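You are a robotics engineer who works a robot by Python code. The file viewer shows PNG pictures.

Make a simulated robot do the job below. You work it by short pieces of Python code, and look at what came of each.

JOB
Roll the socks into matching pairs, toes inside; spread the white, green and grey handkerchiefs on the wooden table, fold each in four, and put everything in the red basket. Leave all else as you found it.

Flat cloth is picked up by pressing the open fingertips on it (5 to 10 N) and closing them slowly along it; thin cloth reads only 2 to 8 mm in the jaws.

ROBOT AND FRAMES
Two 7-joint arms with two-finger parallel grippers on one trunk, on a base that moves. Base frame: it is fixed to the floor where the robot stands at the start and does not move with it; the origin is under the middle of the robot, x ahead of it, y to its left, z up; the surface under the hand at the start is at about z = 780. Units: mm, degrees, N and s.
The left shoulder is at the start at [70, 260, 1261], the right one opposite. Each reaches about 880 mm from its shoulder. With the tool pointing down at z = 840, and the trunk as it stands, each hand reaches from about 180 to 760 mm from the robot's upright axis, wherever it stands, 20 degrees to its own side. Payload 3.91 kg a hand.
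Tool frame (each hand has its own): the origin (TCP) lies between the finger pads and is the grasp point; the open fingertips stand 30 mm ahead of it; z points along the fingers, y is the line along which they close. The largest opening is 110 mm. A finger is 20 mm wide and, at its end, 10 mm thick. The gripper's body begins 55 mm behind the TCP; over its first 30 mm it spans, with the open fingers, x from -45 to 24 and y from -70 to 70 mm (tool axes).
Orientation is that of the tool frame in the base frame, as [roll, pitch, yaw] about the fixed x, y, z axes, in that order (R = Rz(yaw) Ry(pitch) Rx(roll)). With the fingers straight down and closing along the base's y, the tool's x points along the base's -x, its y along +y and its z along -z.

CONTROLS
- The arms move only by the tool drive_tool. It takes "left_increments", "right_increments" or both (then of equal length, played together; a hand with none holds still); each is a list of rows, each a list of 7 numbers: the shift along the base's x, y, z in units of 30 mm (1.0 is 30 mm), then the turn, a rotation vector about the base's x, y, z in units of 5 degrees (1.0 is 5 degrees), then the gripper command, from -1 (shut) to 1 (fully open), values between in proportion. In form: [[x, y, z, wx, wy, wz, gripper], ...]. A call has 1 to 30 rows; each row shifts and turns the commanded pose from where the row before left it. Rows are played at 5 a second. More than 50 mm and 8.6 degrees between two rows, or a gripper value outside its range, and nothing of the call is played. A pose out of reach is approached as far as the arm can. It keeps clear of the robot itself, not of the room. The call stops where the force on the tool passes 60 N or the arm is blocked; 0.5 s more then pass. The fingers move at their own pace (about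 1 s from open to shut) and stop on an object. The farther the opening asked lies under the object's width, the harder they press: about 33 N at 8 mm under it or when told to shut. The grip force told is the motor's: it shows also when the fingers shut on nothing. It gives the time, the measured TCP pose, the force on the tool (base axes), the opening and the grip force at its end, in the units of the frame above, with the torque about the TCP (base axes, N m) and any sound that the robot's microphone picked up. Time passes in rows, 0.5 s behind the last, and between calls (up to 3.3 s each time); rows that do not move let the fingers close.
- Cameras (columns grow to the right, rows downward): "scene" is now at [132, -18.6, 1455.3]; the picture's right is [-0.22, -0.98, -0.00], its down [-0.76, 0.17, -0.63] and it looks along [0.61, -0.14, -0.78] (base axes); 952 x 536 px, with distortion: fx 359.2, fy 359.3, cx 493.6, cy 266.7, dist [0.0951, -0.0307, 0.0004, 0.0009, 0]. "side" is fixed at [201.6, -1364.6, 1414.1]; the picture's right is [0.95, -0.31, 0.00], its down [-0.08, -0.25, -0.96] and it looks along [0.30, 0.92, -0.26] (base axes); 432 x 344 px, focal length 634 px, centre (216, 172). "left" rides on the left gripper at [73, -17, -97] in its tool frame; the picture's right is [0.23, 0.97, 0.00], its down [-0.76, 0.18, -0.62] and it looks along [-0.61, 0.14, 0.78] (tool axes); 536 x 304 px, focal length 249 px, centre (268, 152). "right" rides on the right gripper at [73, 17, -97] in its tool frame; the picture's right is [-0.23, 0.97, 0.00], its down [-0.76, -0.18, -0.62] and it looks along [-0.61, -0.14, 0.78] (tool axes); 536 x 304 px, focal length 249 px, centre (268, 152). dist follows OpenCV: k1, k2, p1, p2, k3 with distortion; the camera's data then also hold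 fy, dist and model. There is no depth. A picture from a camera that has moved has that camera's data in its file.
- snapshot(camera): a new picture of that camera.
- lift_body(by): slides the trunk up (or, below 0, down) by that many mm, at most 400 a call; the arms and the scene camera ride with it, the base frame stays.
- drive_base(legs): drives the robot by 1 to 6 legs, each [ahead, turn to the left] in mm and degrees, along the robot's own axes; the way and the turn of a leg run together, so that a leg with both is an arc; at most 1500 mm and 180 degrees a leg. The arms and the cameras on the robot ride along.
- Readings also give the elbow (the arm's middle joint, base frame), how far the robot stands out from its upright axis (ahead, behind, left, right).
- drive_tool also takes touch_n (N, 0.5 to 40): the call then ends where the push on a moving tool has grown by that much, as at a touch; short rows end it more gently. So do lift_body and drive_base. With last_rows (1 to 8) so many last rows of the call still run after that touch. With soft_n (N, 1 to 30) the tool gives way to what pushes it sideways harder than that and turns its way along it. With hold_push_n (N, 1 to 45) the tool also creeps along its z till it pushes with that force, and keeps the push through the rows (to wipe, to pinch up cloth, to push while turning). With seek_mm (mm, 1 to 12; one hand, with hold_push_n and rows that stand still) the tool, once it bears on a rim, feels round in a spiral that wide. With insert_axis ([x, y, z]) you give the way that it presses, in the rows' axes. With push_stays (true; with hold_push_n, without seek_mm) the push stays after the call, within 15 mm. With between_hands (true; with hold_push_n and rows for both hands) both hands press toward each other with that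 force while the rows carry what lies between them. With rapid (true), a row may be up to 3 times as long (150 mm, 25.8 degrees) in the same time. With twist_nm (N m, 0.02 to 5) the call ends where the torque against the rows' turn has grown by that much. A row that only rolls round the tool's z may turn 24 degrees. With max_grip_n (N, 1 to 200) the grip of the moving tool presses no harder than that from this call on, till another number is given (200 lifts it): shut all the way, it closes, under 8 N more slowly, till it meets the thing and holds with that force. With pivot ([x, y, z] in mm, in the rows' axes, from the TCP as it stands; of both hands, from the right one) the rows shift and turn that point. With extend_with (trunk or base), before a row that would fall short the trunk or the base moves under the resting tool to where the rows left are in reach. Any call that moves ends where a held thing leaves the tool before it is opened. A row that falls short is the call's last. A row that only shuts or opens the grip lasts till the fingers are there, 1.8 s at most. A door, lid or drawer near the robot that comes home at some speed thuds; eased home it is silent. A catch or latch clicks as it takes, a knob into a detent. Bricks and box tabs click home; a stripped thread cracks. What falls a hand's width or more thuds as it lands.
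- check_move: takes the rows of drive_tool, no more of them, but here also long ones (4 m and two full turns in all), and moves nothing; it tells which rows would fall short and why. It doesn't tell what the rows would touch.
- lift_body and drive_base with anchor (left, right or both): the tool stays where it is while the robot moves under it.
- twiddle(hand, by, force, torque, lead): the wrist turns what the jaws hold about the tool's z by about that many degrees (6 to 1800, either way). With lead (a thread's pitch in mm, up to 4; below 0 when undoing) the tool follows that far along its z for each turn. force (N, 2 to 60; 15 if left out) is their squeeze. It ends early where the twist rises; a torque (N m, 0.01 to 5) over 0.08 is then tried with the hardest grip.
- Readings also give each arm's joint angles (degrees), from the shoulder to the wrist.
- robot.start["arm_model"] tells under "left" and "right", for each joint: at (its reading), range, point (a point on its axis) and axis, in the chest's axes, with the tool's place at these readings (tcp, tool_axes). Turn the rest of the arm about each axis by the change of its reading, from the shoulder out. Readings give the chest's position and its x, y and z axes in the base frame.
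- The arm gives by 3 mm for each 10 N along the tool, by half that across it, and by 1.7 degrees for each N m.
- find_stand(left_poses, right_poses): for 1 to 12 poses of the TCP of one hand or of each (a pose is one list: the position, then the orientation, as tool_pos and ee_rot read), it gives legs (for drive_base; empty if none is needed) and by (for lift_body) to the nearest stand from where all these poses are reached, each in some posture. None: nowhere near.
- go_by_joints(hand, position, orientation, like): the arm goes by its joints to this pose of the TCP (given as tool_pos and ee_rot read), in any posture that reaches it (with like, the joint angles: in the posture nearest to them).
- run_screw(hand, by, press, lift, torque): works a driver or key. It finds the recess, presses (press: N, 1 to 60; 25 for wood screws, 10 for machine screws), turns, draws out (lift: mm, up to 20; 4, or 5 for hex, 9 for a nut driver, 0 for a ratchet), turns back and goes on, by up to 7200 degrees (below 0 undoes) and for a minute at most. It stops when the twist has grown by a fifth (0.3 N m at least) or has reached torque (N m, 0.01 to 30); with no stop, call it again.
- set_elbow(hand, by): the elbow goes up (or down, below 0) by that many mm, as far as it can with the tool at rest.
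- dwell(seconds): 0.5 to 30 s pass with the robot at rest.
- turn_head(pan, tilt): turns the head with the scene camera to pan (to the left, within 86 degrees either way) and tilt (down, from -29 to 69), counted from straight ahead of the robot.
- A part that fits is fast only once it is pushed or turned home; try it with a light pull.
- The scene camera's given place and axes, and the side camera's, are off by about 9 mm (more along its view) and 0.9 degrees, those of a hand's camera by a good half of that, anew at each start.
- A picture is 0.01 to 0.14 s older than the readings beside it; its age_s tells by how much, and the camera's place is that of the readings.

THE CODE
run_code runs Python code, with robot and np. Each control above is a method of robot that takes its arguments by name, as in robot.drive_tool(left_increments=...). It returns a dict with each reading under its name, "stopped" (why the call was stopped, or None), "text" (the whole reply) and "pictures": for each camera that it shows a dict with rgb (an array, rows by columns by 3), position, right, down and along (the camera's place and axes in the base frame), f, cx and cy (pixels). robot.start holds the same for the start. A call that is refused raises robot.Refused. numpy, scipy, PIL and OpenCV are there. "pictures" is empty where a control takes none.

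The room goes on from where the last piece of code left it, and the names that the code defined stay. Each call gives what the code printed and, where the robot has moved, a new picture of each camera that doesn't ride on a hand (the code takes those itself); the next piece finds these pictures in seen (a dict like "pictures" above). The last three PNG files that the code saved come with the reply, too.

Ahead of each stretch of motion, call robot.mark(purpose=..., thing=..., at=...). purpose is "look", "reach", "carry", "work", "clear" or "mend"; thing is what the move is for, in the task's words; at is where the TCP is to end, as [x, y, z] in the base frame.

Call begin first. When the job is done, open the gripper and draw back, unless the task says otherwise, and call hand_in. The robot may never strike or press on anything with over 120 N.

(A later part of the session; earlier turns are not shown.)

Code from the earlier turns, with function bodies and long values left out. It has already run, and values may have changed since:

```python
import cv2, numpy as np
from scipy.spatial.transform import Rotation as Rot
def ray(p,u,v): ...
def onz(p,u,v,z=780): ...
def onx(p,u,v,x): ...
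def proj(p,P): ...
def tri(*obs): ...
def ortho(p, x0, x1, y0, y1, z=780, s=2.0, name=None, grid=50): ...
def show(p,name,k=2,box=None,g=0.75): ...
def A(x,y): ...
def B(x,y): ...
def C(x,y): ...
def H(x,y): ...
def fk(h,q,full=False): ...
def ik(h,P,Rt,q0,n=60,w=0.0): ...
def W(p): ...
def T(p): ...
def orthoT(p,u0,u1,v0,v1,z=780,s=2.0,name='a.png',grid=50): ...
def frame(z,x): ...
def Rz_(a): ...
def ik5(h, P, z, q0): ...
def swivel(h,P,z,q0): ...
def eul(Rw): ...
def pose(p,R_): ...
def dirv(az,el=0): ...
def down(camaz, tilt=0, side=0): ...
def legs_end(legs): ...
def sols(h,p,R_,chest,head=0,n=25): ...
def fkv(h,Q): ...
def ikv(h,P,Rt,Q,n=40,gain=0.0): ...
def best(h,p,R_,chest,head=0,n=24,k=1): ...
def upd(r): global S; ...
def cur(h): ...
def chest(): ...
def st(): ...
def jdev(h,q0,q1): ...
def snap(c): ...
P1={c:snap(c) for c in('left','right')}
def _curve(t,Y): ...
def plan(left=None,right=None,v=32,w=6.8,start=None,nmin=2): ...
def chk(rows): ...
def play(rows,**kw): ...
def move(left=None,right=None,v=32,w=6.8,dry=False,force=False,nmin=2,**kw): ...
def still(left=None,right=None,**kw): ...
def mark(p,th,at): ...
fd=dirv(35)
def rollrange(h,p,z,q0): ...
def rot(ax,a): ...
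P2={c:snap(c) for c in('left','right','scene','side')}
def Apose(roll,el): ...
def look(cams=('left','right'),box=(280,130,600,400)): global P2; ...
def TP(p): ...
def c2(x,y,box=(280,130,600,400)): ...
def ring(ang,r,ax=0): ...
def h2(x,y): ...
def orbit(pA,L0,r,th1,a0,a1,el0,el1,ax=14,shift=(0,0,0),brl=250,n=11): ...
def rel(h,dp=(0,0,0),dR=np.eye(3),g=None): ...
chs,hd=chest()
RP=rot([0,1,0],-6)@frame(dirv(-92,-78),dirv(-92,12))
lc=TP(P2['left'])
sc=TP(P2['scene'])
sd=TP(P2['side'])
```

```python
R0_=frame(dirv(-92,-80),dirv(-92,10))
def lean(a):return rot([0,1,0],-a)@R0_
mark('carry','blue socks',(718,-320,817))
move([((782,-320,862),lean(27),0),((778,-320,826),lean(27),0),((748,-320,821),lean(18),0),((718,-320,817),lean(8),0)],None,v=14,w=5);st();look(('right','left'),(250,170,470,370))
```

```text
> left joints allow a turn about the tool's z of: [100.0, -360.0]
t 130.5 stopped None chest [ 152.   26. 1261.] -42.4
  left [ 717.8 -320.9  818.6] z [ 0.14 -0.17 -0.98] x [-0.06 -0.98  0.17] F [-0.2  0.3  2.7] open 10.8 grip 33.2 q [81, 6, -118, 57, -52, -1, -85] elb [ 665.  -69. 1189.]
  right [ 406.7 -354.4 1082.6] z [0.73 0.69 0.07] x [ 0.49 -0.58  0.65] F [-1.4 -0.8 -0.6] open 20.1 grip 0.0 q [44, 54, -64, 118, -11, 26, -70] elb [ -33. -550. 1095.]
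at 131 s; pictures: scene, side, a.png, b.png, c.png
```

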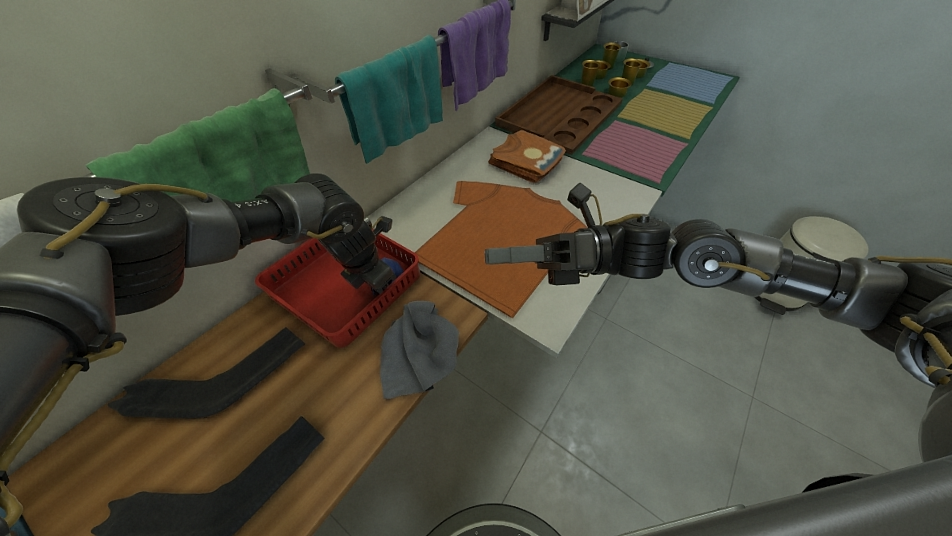

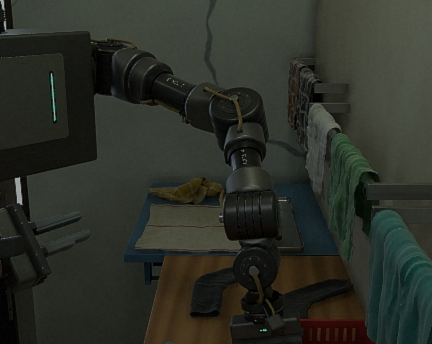

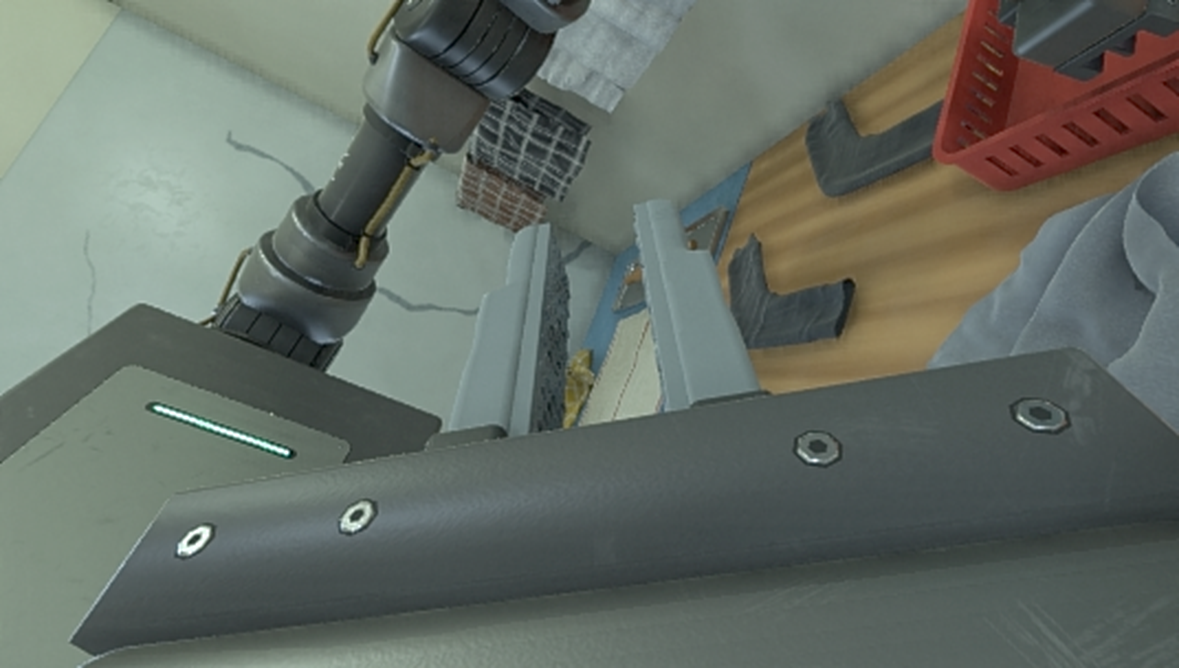

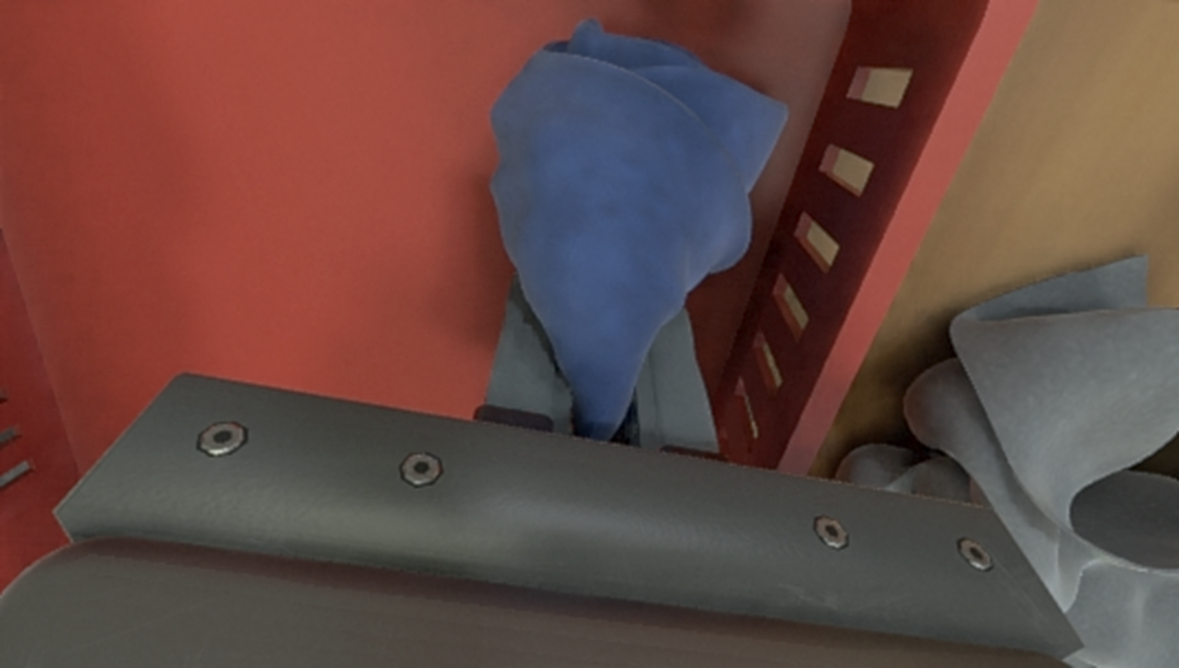

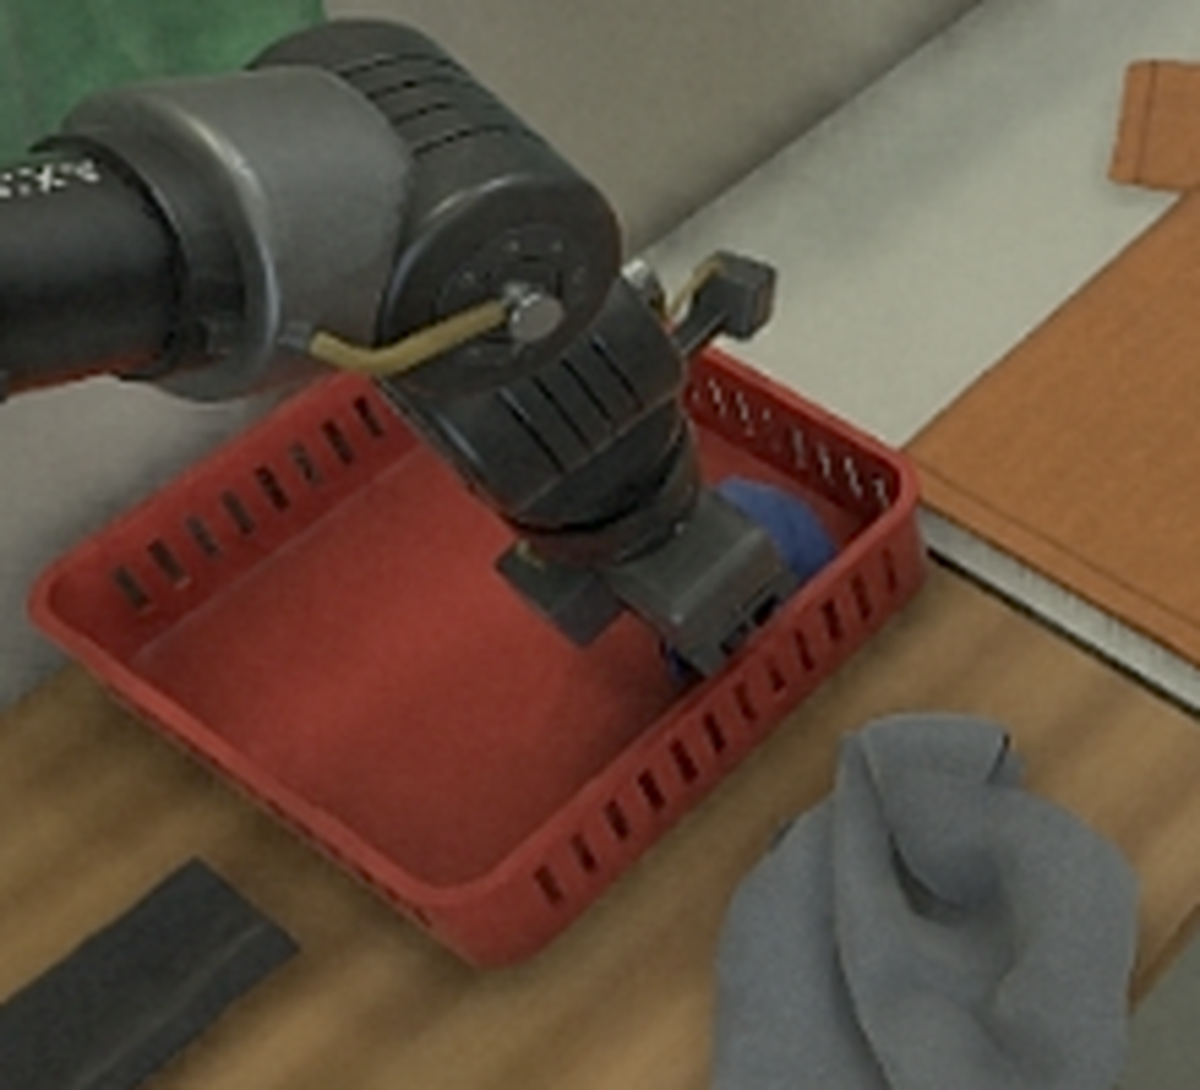

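```python
mark('clear','blue socks',(722,-270,930))
p,r=cur('left')
move([(p+[3,0,2],lean(5),26),(p+[5,0,3],lean(3),44)],None,v=3,w=2)
p,r=cur('left')
move([(p+[0,22,8],r,46),(p+[0,40,45],r,46),(p+[-10,50,110],r,46)],None,v=18);st();look(('right','left'),(250,170,470,370))
```

```text
> left joints allow a turn about the tool's z of: [100.0, -360.0]
  > left joints allow a turn about the tool's z of: [110.0, -260.0]
t 133.7 stopped None chest [ 152.   26. 1261.] -42.4
  left [ 713.1 -270.4  929.8] z [ 0.04 -0.17 -0.98] x [-0.04 -0.98  0.17] F [-0.2  0.3  0.2] open 44.3 grip 0.1 q [93, 20, -111, 81, -61, 1, -77] elb [ 716.   -3. 1268.]
  right [ 407.1 -354.3 1082.5] z [0.73 0.69 0.07] x [ 0.49 -0.58  0.65] F [-1.1 -0.4 -1. ] open 20.1 grip 0.1 q [44, 54, -64, 118, -11, 26, -70] elb [ -33. -550. 1095.]
at 134 s; pictures: scene, side, a.png, b.png, c.png
```

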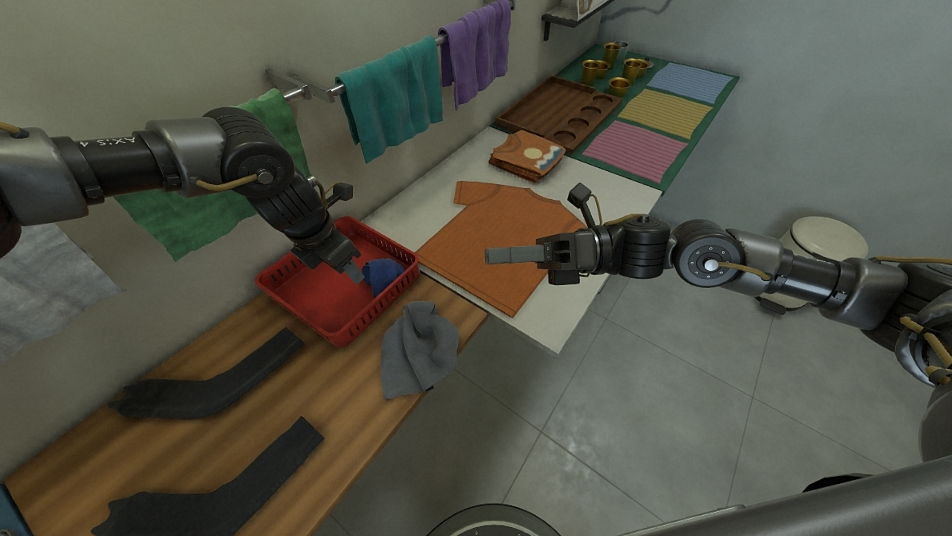

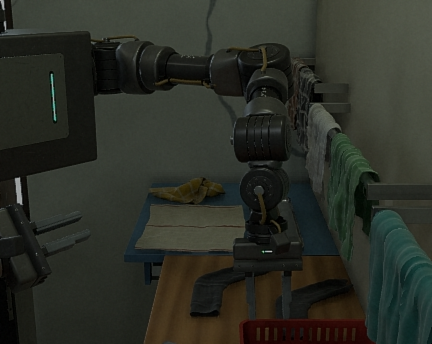

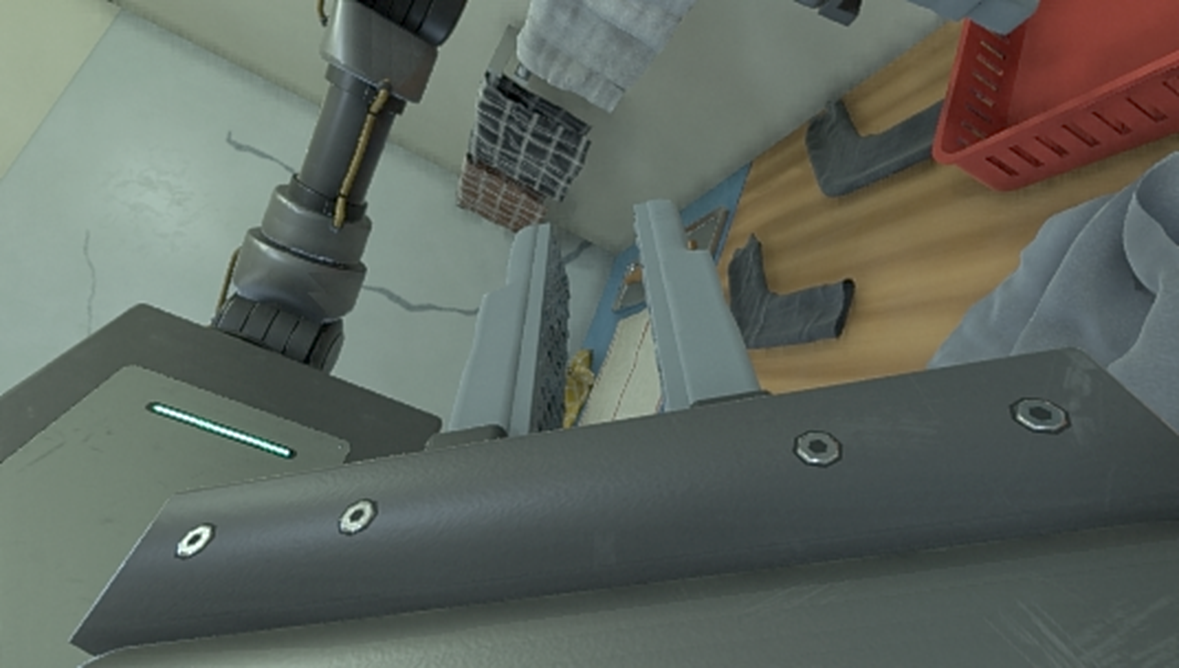

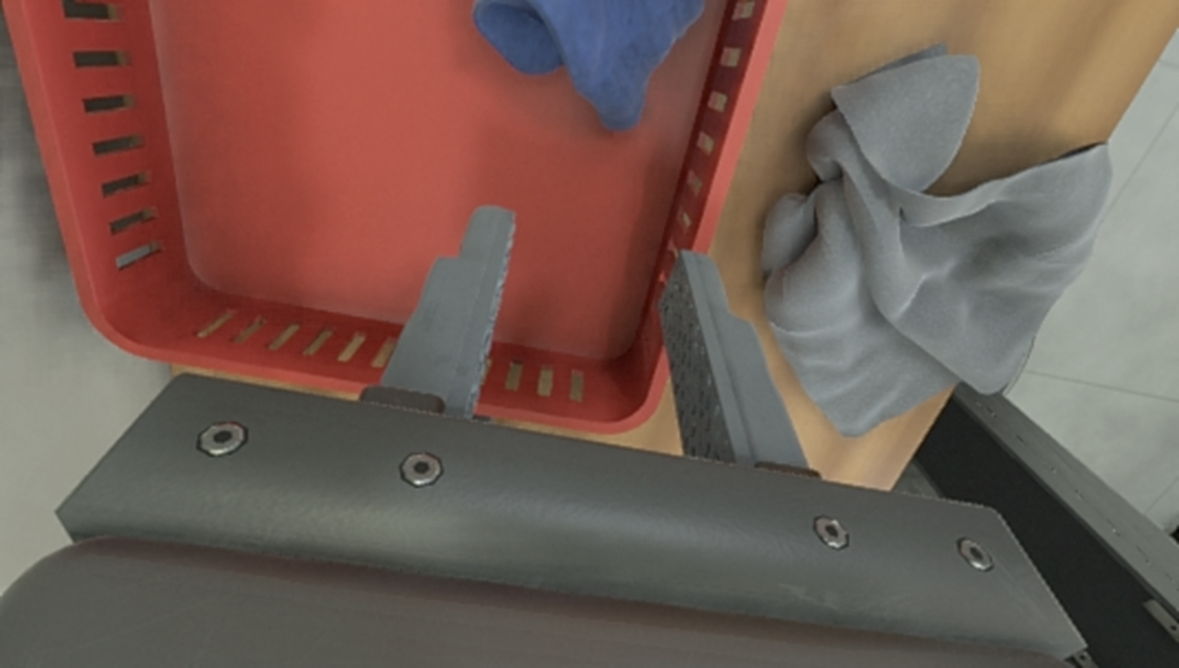

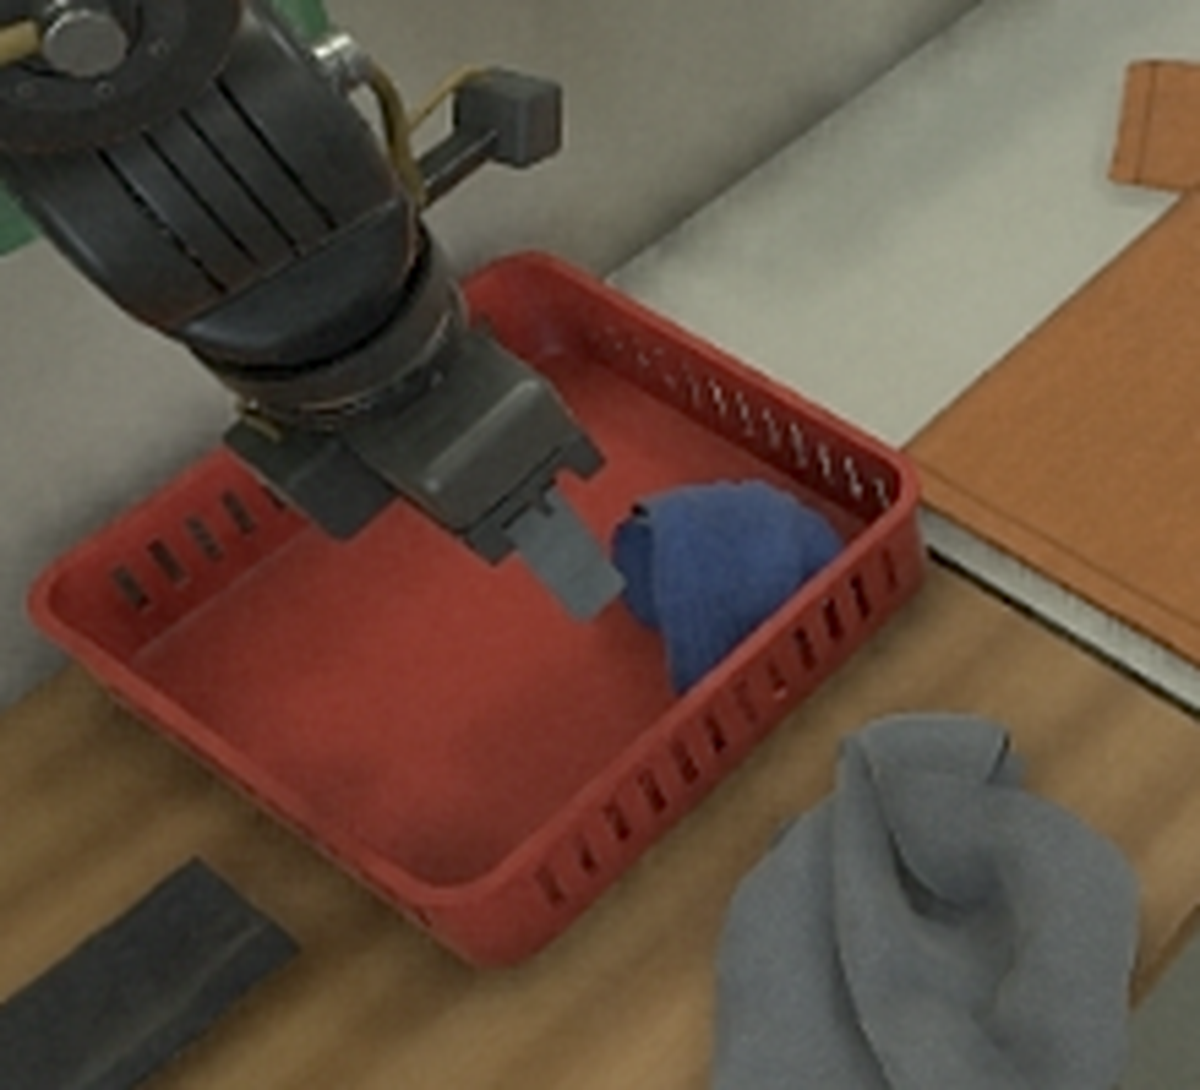

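```python
chs,hd=chest()
def pre(p,R_,tn):  # pose that becomes p,R_ after the base has turned by tn
    return chs+Rz_(-tn)@(np.array(p,float)-chs),Rz_(-tn)@R_
RL=down(148,30);RR=down(0,-18)
print(best('left',(855,71,838),RL,chs,0),best('right',(766,-105,842),RR,chs,0))
pl,rl=pre((690,110,960),down(140,20),42);pr,rr=pre((660,-125,960),down(0,-10),42)
p,r=cur('left');pR,rR=cur('right')
def mid(R0,R1,f=.5):return Rot.from_rotvec(f*Rot.from_matrix(R1@R0.T).as_rotvec()).as_matrix()@R0
mark('reach','far dark sock',pl)
move([((p+pl)/2+[0,0,15],down(0,0),40),(pl,rl,40)],[((pR+pr)/2+[0,-15,0],mid(rR,rr),40),(pr,rr,40)],w=7.5)
mark('reach','far dark sock',(690,110,960))
upd(robot.drive_base(legs=[[0,42]]));st()
P2={c:snap(c) for c in('left','right','scene')}
orthoT(P2['left'],520,960,-220,320,786,2,'a.png');orthoT(P2['right'],520,960,-300,240,786,2,'b.png');show(P2['scene'],'c.png',4,(320,180,660,420))
```

```text
(29, [69, 7, -87, 50, -45, -18, 90]) (26, [82, 14, -112, 77, -57, -19, -27])
  > left joints allow a turn about the tool's z of: [310.0, -40.0]
  > right joints allow a turn about the tool's z of: [170.0, -170.0]
t 142.6 stopped None chest [ 153.   25. 1259.] -0.4
  left [690.5 109.7 959.9] z [ 0.26 -0.22 -0.94] x [-0.72  0.61 -0.34] F [-0.2 -0.6  0.1] open 41.2 grip 0.2 q [86, 22, -94, 105, -70, -18, 129] elb [ 585.  399. 1232.]
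  right [ 660.6 -125.8  960.1] z [ 0.17  0.   -0.99] x [ 0.99 -0.    0.17] F [-0.4 -0.4 -0.3] open 41.2 grip 0.1 q [95, 22, -106, 109, -74, -10, -4] elb [ 581. -349. 1285.]
at 143 s; pictures: scene, side, a.png, b.png, c.png
```

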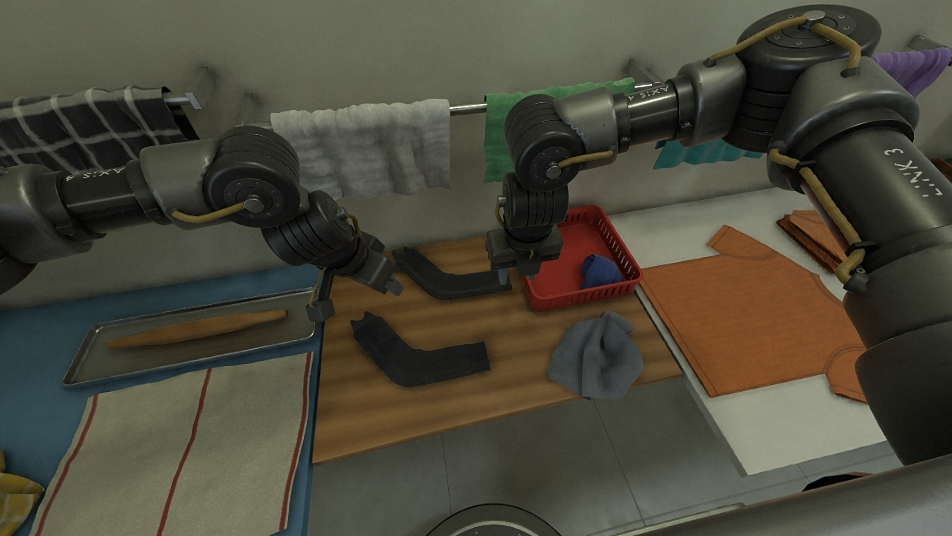

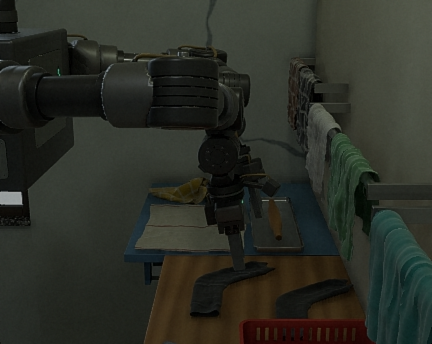

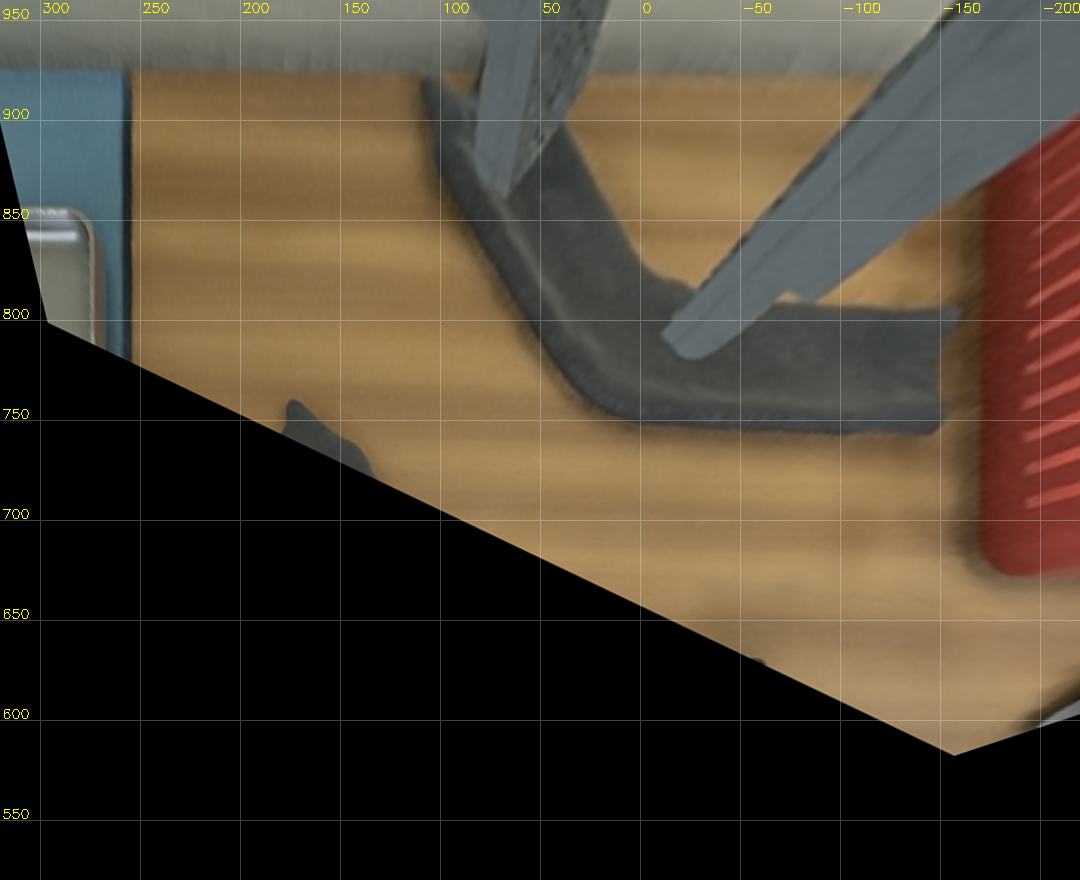

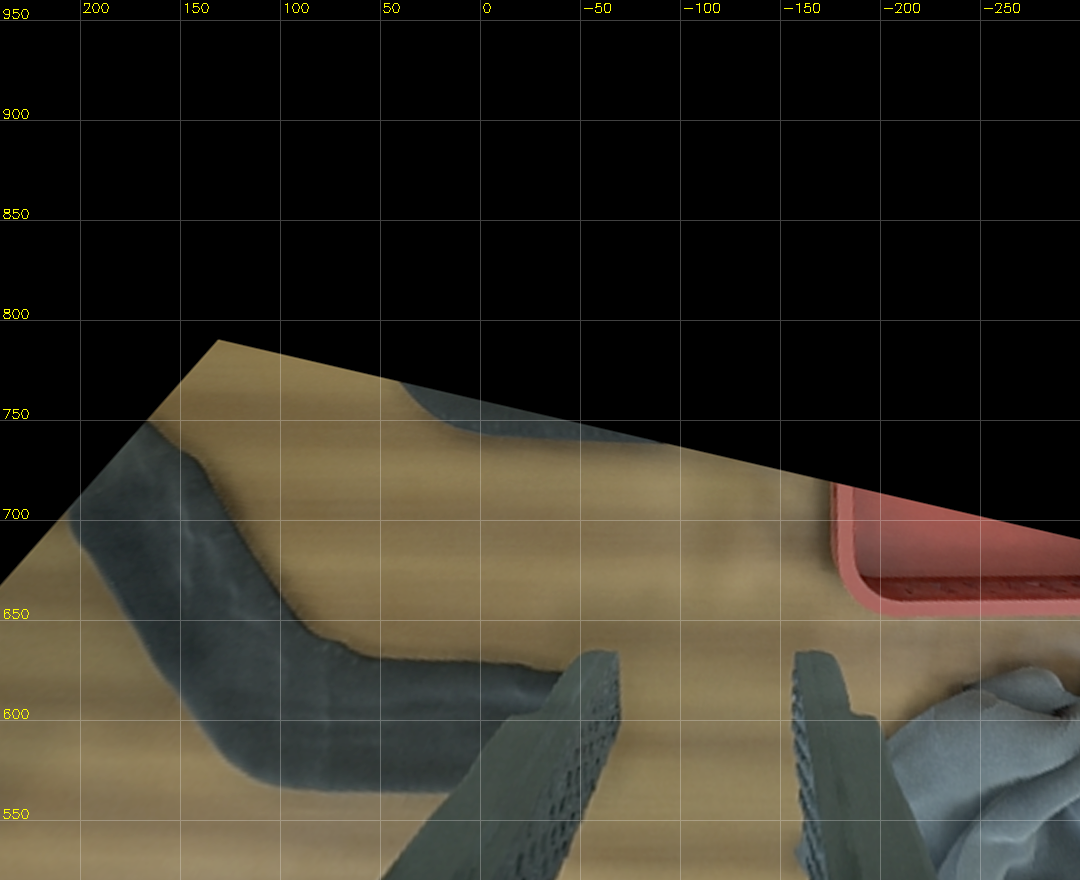

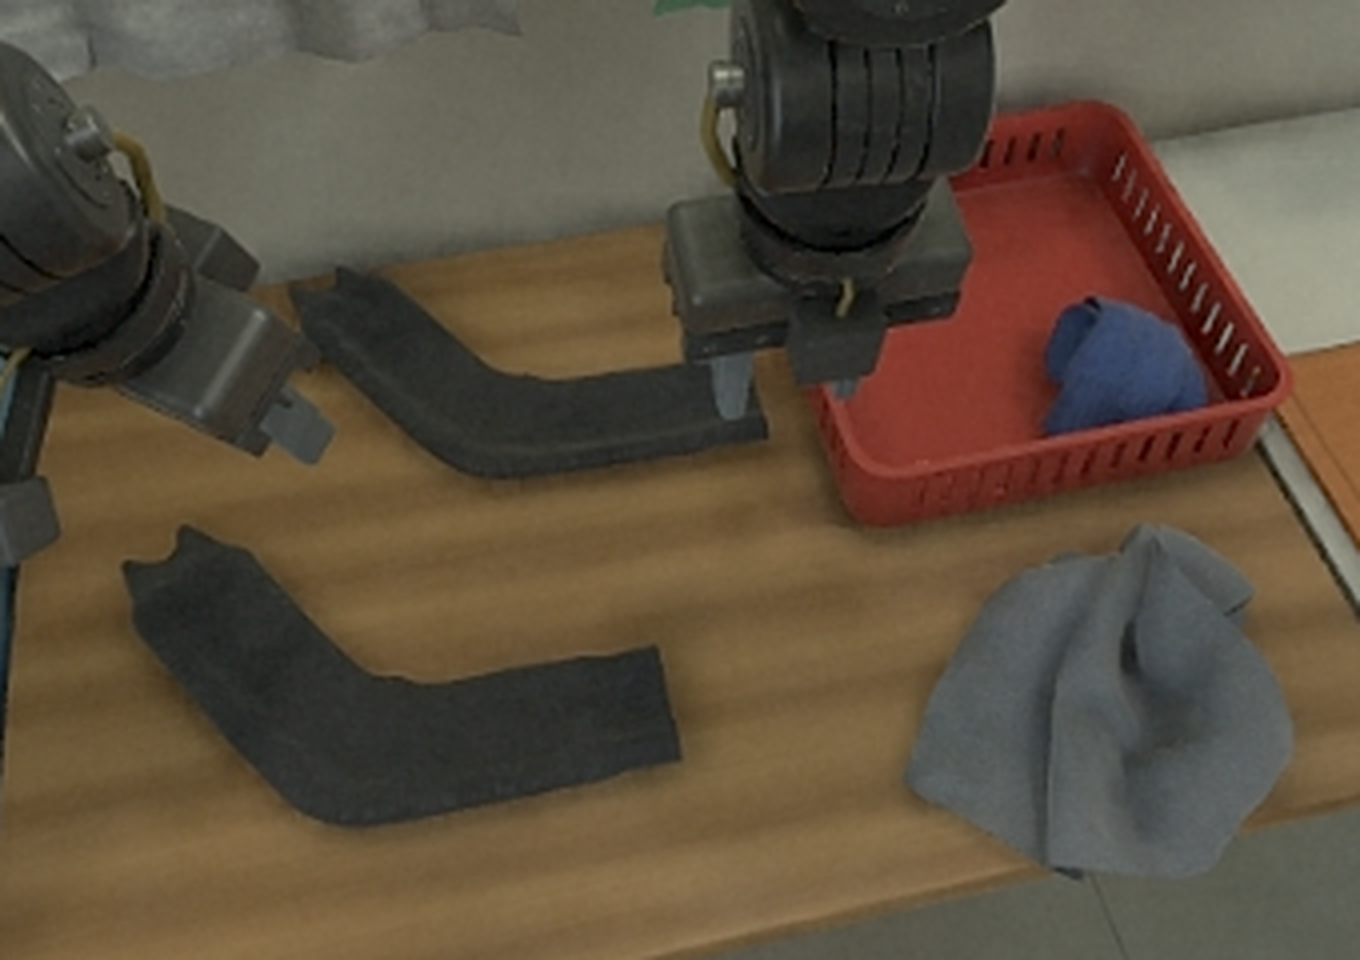

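```python
def gpose(uv,R_,zc=782.3):
    z=R_[:,2];h=30*(-z[2])+10*abs(R_[2,0]);return np.array([uv[0]-30*z[0],uv[1]-30*z[1],zc+h])
def pinch(hands,w0=44,n=7):
    g=[w0]*4+list(np.arange(w0-7,11,-7))+[0,0]
    return still(g if 'left' in hands else None,g if 'right' in hands else None,hold_push_n=n)
gL=gpose((866,60),RL);gR=gpose((773,-103),RR)
mark('reach','far dark sock',gL)
move([(gL-RL[:,2]*55,RL,40),(gL-RL[:,2]*4+[0,0,1],RL,40)],[(gR-RR[:,2]*55,RR,40),(gR-RR[:,2]*4+[0,0,1],RR,40)],v=24)
mark('work','far dark sock',gL)
pinch(('left','right'),40);st();look()
```

```text
> left joints allow a turn about the tool's z of: [310.0, -190.0]
  > right joints allow a turn about the tool's z of: [360.0, -160.0]
  > left joints allow a turn about the tool's z of: [300.0, -190.0]
  > right joints allow a turn about the tool's z of: [360.0, -160.0]
t 153.0 stopped None chest [ 151.   26. 1259.] -0.4
  left [854.9  65.1 813. ] z [ 0.42 -0.27 -0.87] x [-0.73  0.46 -0.5 ] F [-2.2 -0.9  7.1] open 4.0 grip 10.6 q [70, 5, -98, 47, -39, -12, 95] elb [ 581.  282. 1127.]
  right [ 764.9 -101.8  813.3] z [ 0.32  0.   -0.95] x [ 0.95 -0.    0.32] F [0.9 1.  7.5] open 4.0 grip 9.7 q [80, 11, -115, 74, -53, -18, -28] elb [ 589. -284. 1181.]
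at 153 s; pictures: scene, side, a.png, b.png, c.png
```

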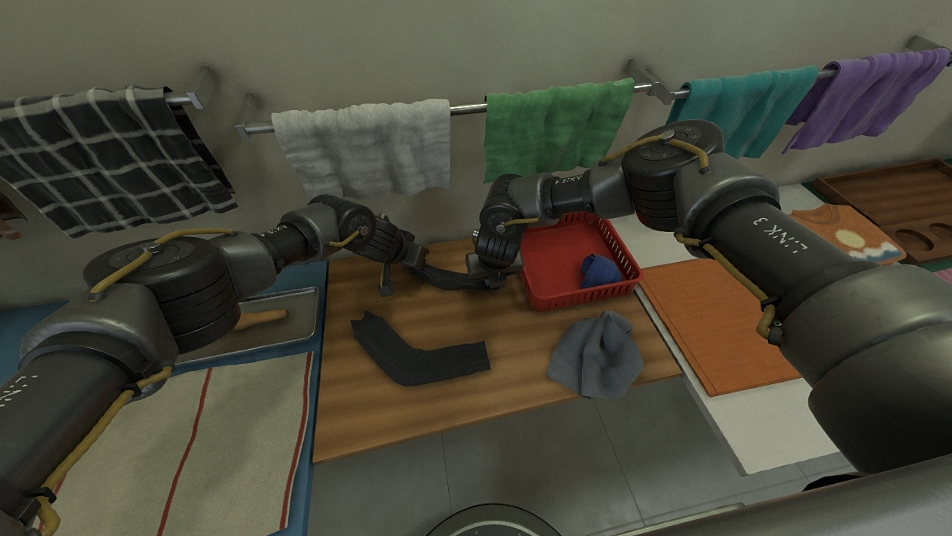

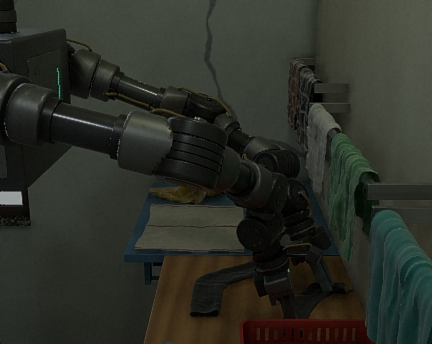

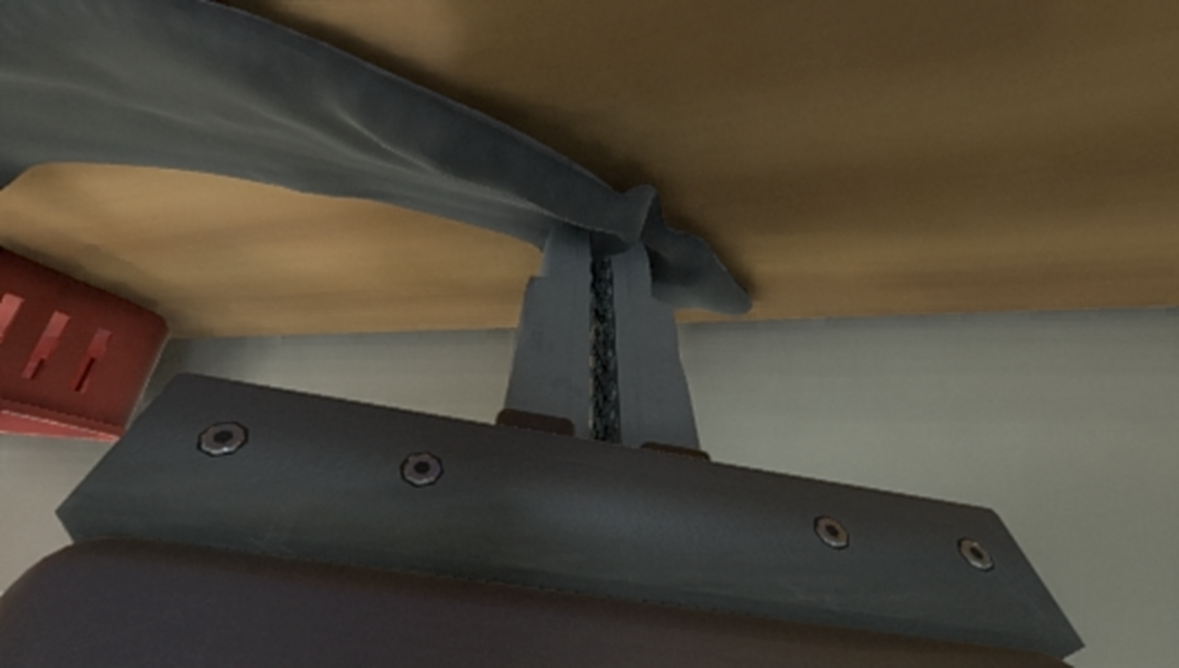

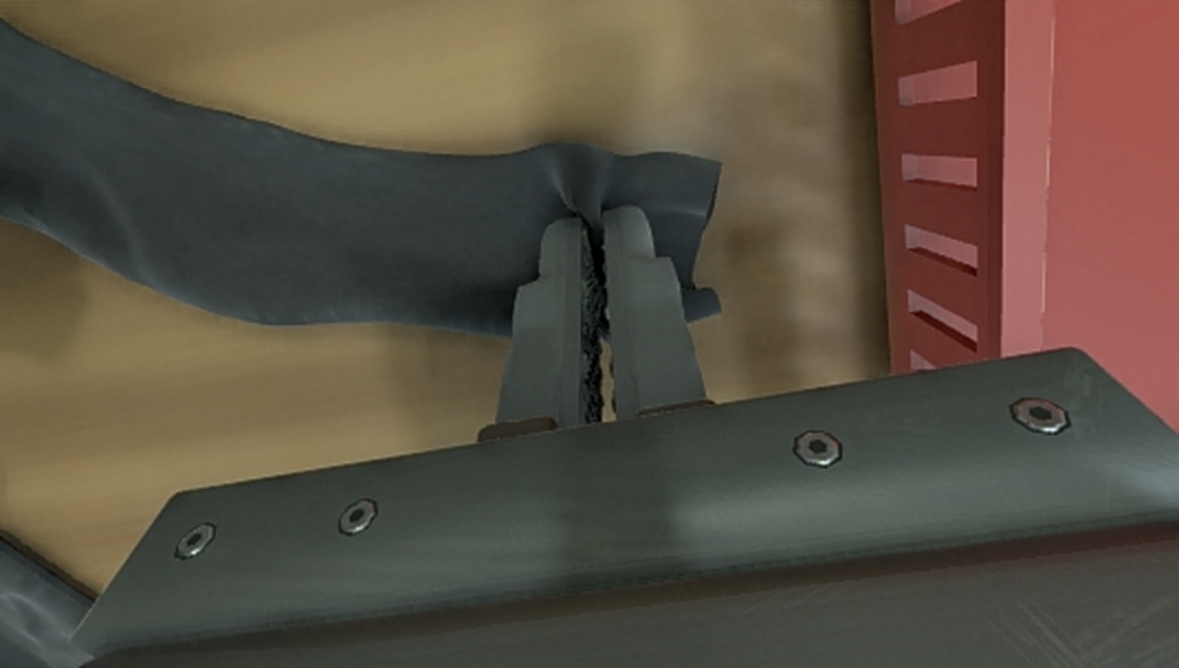

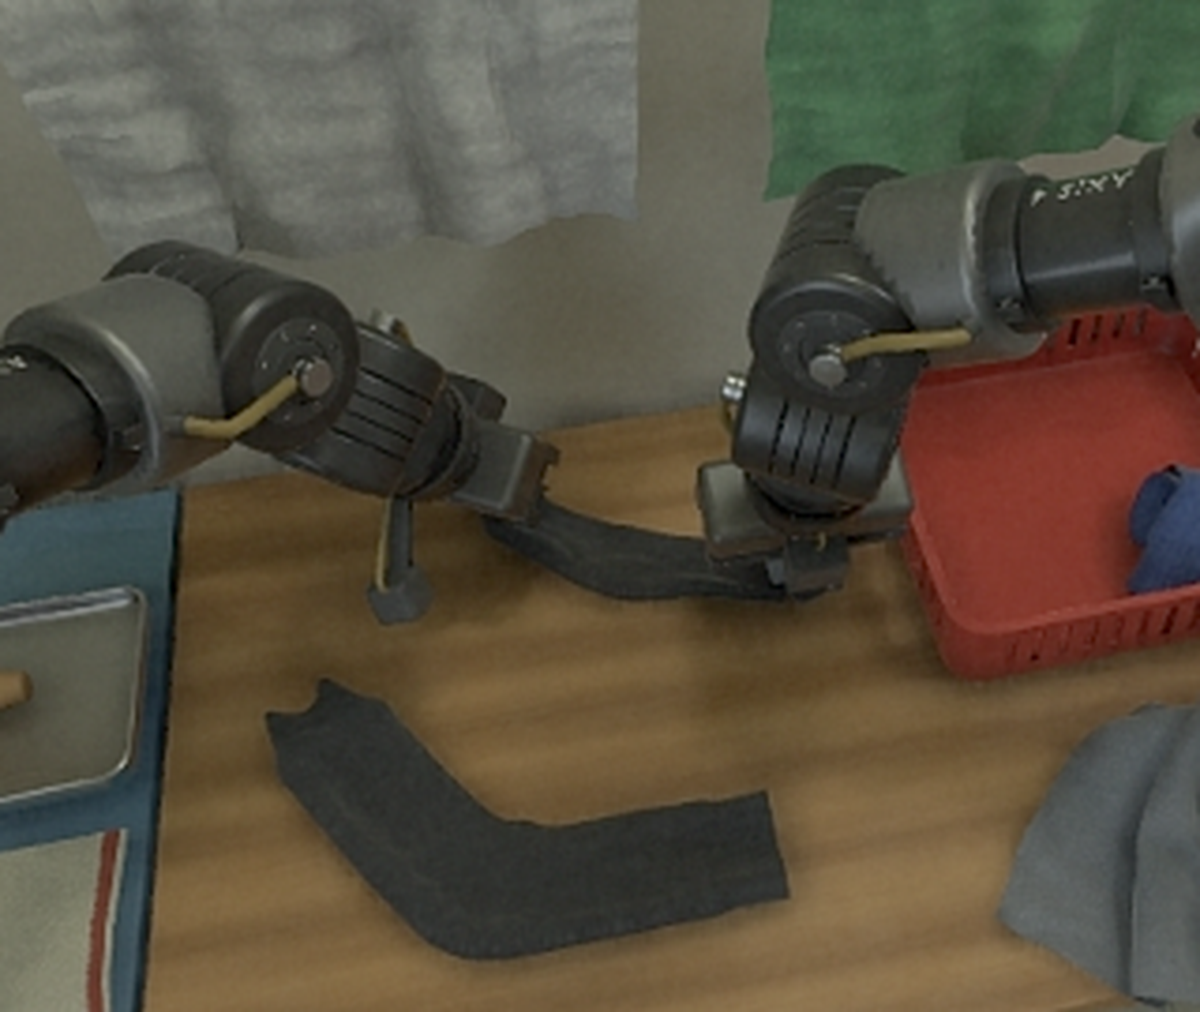

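```python
pL,_=cur('left');pR,_=cur('right')
RL2=down(148,14);RR2=down(0,-6)
tL=gpose((690,148),RL2,786);tR=gpose((598,0),RR2,787)
mark('carry','far dark sock',tL)
move([(pL+[-22,8,45],None,0),(tL+fd*20+[0,0,58],RL2,0),(tL+fd*17+[0,0,28],RL2,0)],[(pR+[-18,10,50],None,0),(tR+[14,6,58],RR2,0),(tR+[12,4,28],RR2,0)],v=26)
move([(tL,RL2,0)],[(tR,RR2,0)],v=10)
mark('clear','far dark sock',tR+[0,0,60])
still([18,30,42],[18,30,42]);st();look()
```

```text
> left joints allow a turn about the tool's z of: [310.0, -60.0]
  > right joints allow a turn about the tool's z of: [170.0, -190.0]
  > left joints allow a turn about the tool's z of: [310.0, -60.0]
  > right joints allow a turn about the tool's z of: [170.0, -190.0]
  > left joints allow a turn about the tool's z of: [310.0, -60.0]
  > right joints allow a turn about the tool's z of: [170.0, -190.0]
t 158.1 stopped None chest [ 153.   26. 1259.] -0.4
  left [683.2 152.6 817.8] z [ 0.21 -0.12 -0.97] x [-0.82  0.51 -0.24] F [-0.2  0.   0.2] open 41.9 grip 0.1 q [71, 23, -97, 92, -64, -26, 121] elb [ 563.  405. 1137.]
  right [ 5.950e+02 -3.000e-01  8.184e+02] z [ 0.1 -0.  -1. ] x [1.   0.01 0.1 ] F [-0.2 -0.6  0.1] open 41.9 grip 0.0 q [80, 0, -114, 94, -67, -18, 3] elb [ 591. -212. 1180.]
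at 158 s; pictures: scene, side, a.png, b.png, c.png
```

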